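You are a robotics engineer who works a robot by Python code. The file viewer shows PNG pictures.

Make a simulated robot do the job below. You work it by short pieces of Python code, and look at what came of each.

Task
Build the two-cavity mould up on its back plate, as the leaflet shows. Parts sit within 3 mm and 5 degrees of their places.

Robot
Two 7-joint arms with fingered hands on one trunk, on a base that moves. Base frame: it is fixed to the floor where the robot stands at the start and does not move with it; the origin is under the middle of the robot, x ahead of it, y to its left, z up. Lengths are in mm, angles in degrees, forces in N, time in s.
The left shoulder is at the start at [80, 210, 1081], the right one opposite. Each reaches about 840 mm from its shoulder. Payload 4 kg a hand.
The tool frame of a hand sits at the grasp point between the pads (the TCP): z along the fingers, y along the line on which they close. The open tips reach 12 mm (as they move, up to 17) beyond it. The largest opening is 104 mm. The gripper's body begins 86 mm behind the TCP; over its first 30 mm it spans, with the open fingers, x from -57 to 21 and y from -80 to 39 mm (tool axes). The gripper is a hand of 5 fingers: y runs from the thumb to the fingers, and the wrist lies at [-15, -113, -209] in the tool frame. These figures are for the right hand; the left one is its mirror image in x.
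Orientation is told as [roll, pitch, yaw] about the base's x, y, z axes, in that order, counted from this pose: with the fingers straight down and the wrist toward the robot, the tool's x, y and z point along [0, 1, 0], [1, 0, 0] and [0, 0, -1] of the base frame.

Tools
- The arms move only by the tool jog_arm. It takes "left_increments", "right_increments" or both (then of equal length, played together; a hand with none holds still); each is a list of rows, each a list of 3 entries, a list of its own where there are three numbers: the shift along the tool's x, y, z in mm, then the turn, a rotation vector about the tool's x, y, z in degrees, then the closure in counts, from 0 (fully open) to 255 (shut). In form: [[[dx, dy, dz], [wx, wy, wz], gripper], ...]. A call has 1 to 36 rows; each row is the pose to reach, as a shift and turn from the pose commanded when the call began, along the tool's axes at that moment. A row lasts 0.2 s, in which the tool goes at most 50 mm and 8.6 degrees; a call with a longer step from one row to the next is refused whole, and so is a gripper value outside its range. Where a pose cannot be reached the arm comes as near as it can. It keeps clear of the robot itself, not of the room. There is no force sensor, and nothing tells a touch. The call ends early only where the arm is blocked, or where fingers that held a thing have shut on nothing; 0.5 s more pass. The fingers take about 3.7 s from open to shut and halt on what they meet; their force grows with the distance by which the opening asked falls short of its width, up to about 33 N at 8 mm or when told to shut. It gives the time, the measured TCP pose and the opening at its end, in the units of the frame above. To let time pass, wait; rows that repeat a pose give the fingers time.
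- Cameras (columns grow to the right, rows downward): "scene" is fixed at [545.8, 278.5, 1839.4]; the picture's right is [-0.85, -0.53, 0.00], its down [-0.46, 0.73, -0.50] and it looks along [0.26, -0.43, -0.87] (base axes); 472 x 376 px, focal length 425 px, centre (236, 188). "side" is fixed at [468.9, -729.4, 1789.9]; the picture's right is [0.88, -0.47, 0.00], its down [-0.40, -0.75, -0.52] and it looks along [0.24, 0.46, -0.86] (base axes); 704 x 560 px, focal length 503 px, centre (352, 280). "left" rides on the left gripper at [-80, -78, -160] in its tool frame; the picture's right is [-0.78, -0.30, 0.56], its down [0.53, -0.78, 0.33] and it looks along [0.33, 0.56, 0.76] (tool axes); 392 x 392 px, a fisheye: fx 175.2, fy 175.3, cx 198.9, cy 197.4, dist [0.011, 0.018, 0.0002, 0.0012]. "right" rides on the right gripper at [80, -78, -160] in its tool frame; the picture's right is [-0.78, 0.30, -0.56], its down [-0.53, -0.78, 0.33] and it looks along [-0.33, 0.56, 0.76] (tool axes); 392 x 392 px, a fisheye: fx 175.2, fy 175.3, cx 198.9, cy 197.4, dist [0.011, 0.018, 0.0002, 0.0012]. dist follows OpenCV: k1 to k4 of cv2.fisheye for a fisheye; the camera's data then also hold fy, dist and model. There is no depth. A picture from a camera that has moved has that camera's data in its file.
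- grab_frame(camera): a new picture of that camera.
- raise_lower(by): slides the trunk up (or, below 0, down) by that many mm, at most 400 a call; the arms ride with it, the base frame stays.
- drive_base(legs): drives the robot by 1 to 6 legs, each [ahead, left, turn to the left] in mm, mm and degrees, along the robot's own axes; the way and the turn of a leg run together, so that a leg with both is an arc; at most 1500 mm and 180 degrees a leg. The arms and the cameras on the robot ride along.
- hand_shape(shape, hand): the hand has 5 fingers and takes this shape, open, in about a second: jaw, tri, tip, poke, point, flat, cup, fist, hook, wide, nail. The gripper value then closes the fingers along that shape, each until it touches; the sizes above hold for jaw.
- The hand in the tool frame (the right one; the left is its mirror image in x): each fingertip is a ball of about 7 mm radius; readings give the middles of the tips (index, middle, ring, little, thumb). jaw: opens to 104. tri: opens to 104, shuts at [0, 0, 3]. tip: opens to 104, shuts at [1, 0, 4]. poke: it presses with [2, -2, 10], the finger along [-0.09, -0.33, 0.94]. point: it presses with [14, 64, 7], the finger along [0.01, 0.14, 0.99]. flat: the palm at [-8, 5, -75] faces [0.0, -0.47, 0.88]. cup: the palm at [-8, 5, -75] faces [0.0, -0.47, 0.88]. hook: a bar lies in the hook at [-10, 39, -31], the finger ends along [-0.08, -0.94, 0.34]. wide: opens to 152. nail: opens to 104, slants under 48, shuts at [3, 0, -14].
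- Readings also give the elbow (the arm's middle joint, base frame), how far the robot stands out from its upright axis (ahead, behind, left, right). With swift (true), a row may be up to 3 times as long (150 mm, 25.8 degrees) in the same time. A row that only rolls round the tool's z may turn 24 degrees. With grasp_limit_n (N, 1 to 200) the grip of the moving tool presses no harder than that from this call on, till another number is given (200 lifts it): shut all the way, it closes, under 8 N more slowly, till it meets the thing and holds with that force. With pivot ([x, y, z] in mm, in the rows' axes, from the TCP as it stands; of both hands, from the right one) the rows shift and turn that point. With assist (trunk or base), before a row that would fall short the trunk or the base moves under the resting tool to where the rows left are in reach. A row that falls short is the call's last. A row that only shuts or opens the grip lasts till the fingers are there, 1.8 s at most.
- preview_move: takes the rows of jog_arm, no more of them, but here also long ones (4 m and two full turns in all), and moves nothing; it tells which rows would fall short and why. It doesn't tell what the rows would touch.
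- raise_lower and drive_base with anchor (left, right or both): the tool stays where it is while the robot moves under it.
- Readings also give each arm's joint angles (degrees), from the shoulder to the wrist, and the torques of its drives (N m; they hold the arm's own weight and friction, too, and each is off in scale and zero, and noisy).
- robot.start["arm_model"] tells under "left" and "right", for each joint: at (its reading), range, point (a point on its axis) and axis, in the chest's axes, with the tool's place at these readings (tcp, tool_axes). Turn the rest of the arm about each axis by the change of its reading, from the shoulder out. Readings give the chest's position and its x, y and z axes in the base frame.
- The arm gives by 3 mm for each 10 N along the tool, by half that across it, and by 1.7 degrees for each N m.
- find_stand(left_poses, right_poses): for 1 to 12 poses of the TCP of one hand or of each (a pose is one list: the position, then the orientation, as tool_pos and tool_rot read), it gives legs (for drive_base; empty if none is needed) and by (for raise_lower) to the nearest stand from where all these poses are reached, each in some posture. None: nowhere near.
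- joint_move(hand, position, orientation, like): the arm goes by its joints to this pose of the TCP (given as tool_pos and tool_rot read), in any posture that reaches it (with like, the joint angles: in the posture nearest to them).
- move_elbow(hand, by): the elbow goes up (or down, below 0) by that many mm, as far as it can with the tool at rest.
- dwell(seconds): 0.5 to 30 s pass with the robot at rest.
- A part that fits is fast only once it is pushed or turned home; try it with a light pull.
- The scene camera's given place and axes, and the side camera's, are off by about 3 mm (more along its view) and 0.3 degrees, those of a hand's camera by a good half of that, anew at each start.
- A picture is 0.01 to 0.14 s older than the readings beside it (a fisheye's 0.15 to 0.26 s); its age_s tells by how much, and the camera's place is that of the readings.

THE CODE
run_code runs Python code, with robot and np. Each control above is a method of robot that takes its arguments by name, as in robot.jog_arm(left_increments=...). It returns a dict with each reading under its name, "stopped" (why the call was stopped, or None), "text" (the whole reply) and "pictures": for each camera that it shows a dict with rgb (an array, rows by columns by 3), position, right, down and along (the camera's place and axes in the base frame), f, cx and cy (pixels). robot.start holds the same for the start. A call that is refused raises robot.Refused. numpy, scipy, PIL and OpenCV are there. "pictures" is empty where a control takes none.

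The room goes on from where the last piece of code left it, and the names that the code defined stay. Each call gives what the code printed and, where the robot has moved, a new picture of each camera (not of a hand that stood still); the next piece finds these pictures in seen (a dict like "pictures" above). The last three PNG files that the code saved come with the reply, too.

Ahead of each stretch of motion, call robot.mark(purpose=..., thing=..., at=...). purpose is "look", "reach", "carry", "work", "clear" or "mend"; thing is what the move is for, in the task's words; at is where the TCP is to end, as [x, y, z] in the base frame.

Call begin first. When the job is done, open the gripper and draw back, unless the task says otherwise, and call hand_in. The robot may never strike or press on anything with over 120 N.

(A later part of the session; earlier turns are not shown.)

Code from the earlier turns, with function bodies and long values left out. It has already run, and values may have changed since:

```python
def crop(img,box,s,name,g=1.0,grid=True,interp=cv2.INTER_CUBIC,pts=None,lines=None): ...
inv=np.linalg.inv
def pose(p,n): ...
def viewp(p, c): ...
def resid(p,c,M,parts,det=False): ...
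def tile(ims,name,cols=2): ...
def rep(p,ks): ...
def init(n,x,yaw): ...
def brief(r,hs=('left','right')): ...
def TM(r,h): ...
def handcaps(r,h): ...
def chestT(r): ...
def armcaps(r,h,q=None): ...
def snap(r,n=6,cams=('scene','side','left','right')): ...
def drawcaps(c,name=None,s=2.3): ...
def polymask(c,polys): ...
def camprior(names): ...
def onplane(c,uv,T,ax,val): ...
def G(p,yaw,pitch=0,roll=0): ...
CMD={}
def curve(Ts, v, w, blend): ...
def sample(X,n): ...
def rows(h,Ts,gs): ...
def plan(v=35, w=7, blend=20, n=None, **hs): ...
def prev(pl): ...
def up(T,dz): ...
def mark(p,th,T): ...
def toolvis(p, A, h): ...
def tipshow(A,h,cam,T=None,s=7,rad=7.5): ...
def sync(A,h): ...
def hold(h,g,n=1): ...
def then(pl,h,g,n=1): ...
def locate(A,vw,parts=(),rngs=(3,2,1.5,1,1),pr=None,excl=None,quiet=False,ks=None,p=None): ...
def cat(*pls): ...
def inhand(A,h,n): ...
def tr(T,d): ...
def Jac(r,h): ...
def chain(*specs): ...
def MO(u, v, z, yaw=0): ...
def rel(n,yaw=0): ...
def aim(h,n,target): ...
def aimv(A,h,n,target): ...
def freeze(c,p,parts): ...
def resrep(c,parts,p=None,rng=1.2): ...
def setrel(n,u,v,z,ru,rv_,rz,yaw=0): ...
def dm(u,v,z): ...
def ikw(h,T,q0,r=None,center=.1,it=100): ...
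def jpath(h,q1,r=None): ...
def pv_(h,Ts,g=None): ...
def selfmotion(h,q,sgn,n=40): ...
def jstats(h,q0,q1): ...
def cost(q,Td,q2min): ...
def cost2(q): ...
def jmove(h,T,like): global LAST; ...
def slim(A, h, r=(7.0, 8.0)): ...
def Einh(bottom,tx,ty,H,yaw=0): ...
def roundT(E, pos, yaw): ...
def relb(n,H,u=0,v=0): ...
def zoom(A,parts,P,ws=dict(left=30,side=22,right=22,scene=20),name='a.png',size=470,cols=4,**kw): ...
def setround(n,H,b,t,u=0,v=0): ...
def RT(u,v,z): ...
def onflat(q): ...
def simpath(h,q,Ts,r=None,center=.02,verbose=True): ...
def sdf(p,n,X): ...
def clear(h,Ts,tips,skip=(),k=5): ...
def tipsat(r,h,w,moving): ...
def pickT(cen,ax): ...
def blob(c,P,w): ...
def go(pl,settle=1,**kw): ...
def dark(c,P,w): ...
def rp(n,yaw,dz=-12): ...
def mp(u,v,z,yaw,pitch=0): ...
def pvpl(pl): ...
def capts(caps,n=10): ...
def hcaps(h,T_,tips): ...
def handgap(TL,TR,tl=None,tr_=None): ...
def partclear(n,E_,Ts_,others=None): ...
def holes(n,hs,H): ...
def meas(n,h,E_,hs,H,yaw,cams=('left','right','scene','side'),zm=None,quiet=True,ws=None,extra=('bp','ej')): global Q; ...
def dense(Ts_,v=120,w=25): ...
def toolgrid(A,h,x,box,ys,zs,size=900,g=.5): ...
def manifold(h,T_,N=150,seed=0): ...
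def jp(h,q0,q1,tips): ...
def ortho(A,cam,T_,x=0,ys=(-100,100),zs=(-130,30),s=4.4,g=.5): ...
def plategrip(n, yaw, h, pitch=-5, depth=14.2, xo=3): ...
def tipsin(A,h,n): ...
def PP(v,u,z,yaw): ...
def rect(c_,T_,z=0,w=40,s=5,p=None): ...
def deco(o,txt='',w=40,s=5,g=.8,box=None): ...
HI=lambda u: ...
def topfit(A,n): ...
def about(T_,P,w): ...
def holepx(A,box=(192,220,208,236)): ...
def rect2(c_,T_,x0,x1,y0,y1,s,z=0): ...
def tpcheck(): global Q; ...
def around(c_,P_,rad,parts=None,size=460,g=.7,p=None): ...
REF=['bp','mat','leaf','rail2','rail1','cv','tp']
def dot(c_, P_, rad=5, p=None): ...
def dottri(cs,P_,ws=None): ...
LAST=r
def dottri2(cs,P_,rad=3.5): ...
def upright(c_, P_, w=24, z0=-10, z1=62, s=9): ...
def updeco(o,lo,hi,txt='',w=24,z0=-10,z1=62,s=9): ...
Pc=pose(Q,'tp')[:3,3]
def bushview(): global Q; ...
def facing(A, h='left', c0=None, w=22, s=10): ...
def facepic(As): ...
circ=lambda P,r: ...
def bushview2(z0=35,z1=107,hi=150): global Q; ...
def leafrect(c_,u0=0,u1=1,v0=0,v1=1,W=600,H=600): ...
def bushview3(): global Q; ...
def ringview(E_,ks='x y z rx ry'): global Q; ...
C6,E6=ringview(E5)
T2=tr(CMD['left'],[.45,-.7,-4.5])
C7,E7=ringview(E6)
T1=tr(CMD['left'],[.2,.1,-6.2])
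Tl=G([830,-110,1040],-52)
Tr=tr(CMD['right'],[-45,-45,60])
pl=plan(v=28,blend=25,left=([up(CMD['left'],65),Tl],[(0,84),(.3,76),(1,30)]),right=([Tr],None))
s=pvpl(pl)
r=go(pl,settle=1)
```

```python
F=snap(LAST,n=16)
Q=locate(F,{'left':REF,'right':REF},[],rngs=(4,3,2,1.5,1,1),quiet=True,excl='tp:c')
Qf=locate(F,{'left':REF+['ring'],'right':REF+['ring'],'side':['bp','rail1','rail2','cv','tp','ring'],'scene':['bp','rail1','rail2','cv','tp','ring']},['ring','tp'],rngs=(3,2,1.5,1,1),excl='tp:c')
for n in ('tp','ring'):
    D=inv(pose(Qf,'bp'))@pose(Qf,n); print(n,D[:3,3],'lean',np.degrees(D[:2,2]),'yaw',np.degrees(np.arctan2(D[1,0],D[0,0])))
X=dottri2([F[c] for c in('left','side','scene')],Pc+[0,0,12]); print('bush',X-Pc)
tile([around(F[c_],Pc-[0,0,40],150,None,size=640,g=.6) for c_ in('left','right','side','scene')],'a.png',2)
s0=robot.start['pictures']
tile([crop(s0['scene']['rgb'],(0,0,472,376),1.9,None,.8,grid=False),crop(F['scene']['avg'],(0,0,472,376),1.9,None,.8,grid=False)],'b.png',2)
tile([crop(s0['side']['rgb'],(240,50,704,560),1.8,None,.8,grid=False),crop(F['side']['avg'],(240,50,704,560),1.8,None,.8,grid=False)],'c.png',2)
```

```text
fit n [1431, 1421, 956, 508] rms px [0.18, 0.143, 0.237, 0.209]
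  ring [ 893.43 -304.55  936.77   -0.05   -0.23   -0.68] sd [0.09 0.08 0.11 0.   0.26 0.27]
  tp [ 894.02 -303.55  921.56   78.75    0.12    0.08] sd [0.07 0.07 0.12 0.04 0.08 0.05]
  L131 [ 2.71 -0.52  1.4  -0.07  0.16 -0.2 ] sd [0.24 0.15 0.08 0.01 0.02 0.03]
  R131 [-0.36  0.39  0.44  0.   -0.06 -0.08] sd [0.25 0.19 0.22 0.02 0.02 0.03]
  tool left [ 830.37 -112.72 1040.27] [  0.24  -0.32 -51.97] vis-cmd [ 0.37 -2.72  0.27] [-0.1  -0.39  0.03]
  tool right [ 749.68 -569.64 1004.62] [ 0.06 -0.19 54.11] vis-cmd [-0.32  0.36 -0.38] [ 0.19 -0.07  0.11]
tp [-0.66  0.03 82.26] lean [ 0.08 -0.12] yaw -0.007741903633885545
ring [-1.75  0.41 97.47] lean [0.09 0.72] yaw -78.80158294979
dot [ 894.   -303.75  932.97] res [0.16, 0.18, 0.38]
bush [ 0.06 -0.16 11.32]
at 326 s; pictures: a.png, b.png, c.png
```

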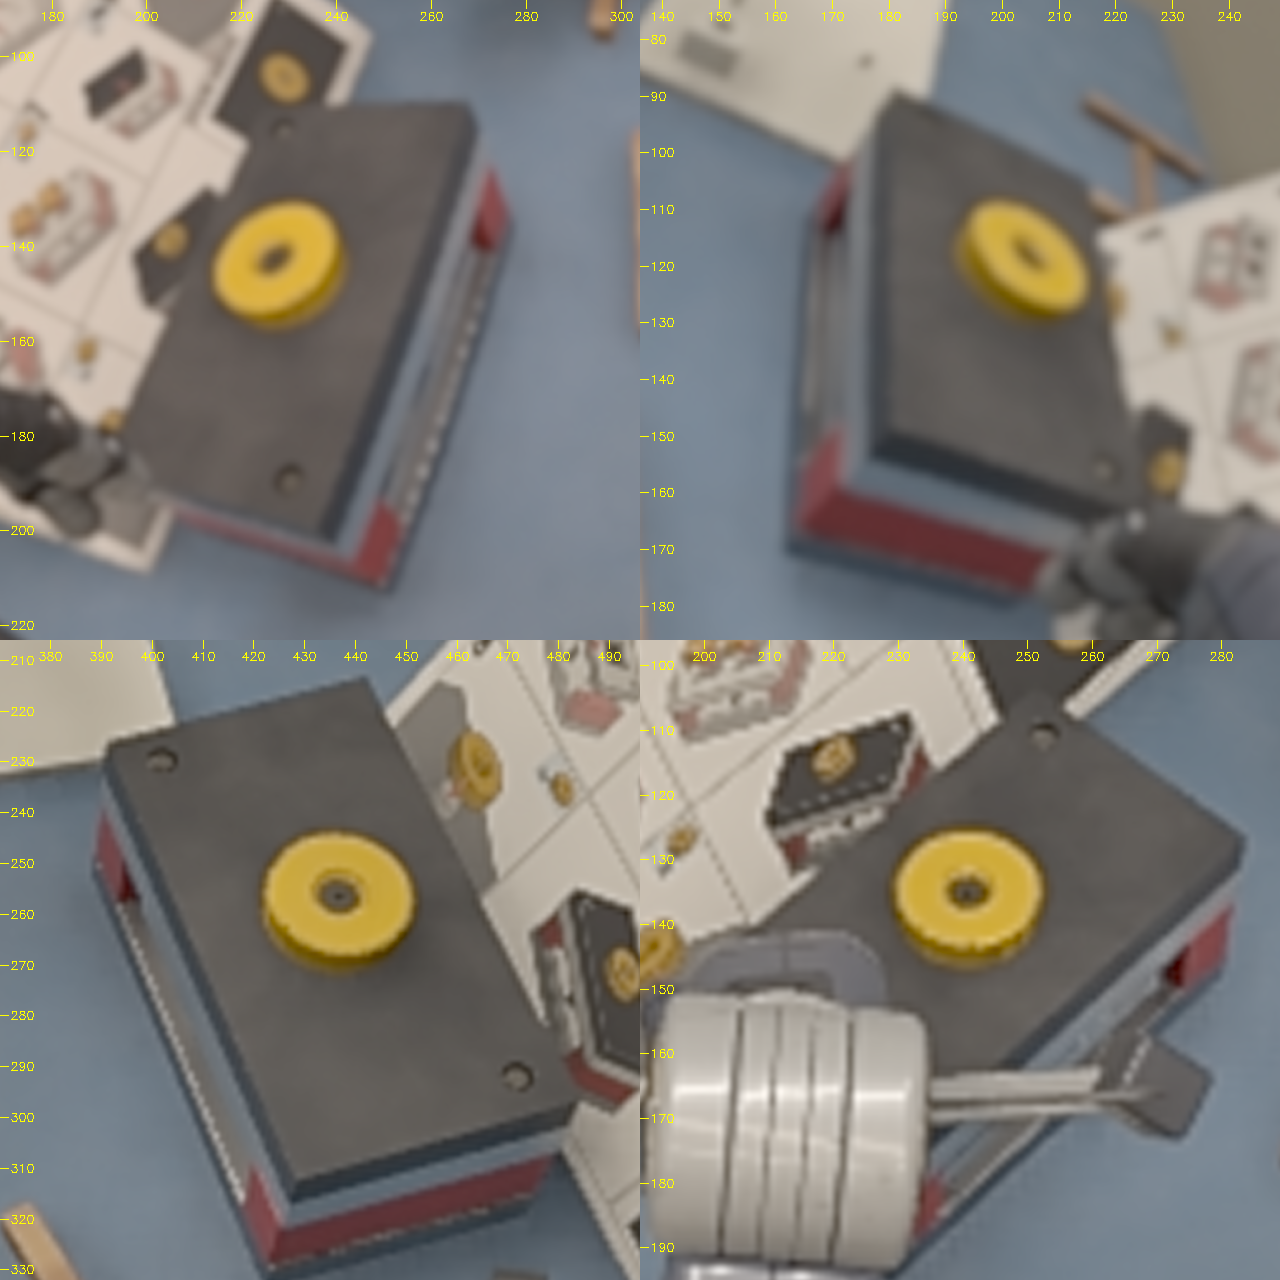

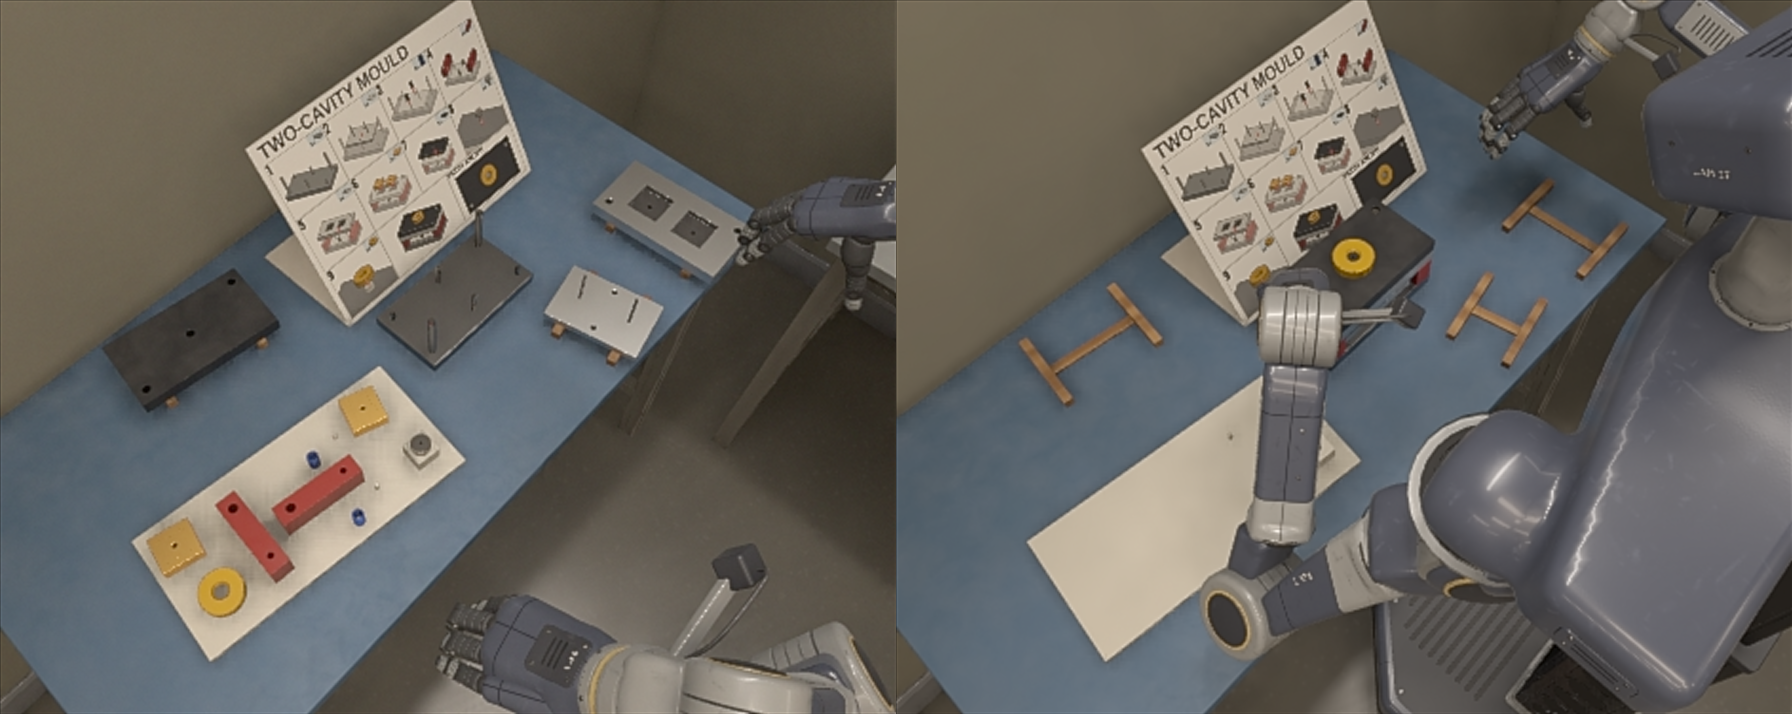

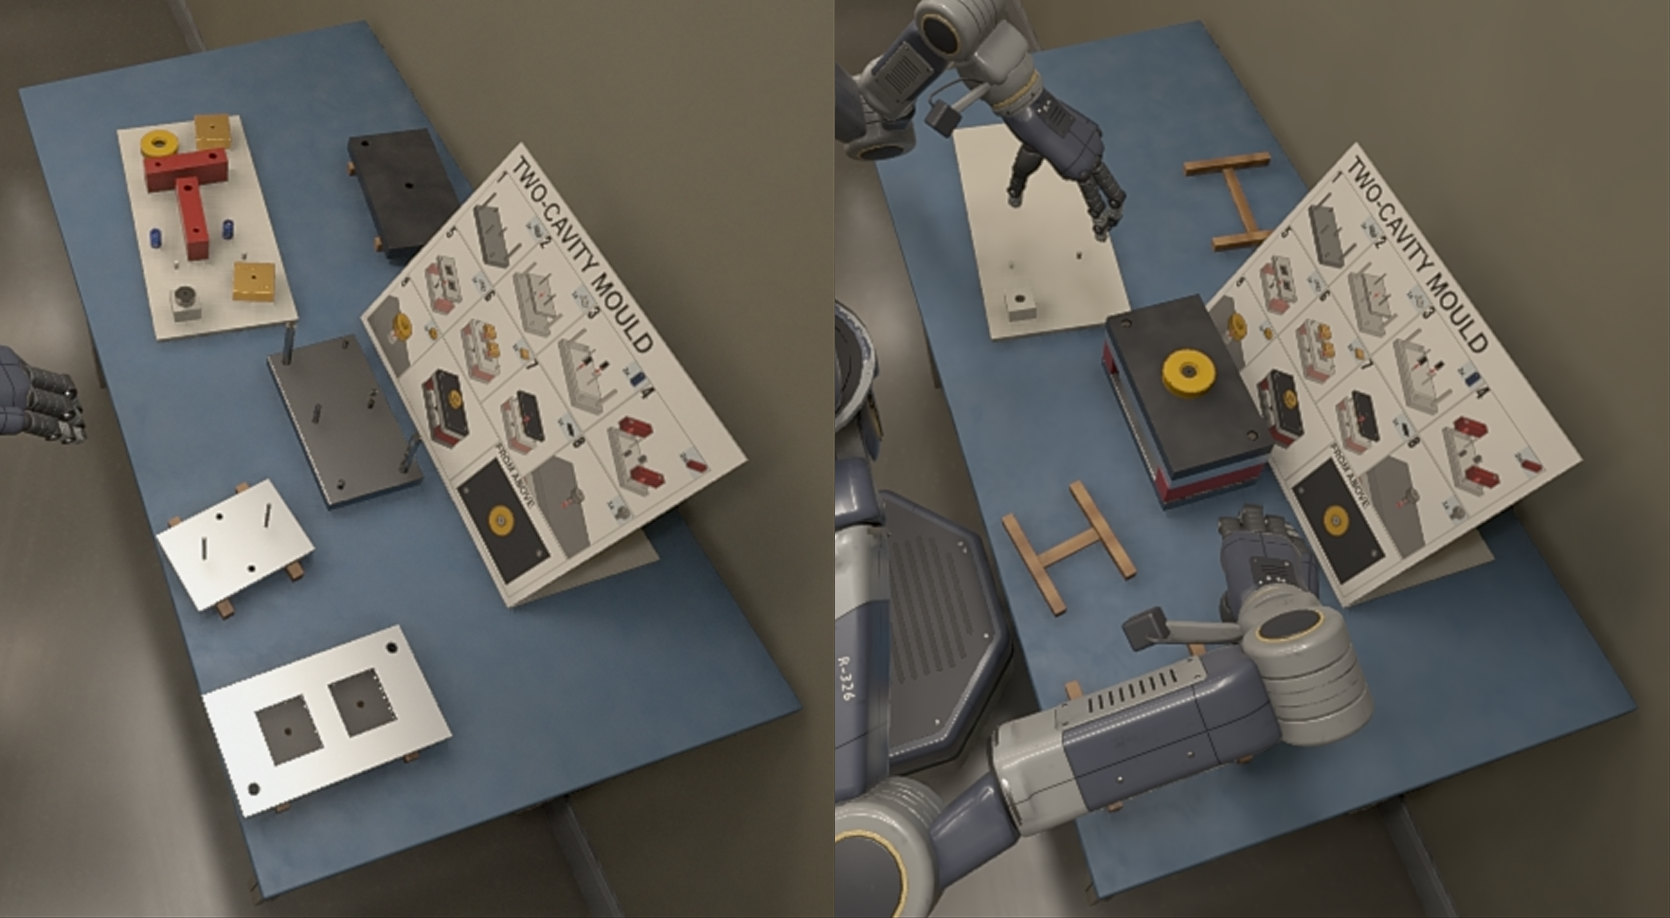

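Request:
hand_in()

```text
Handed in.
```

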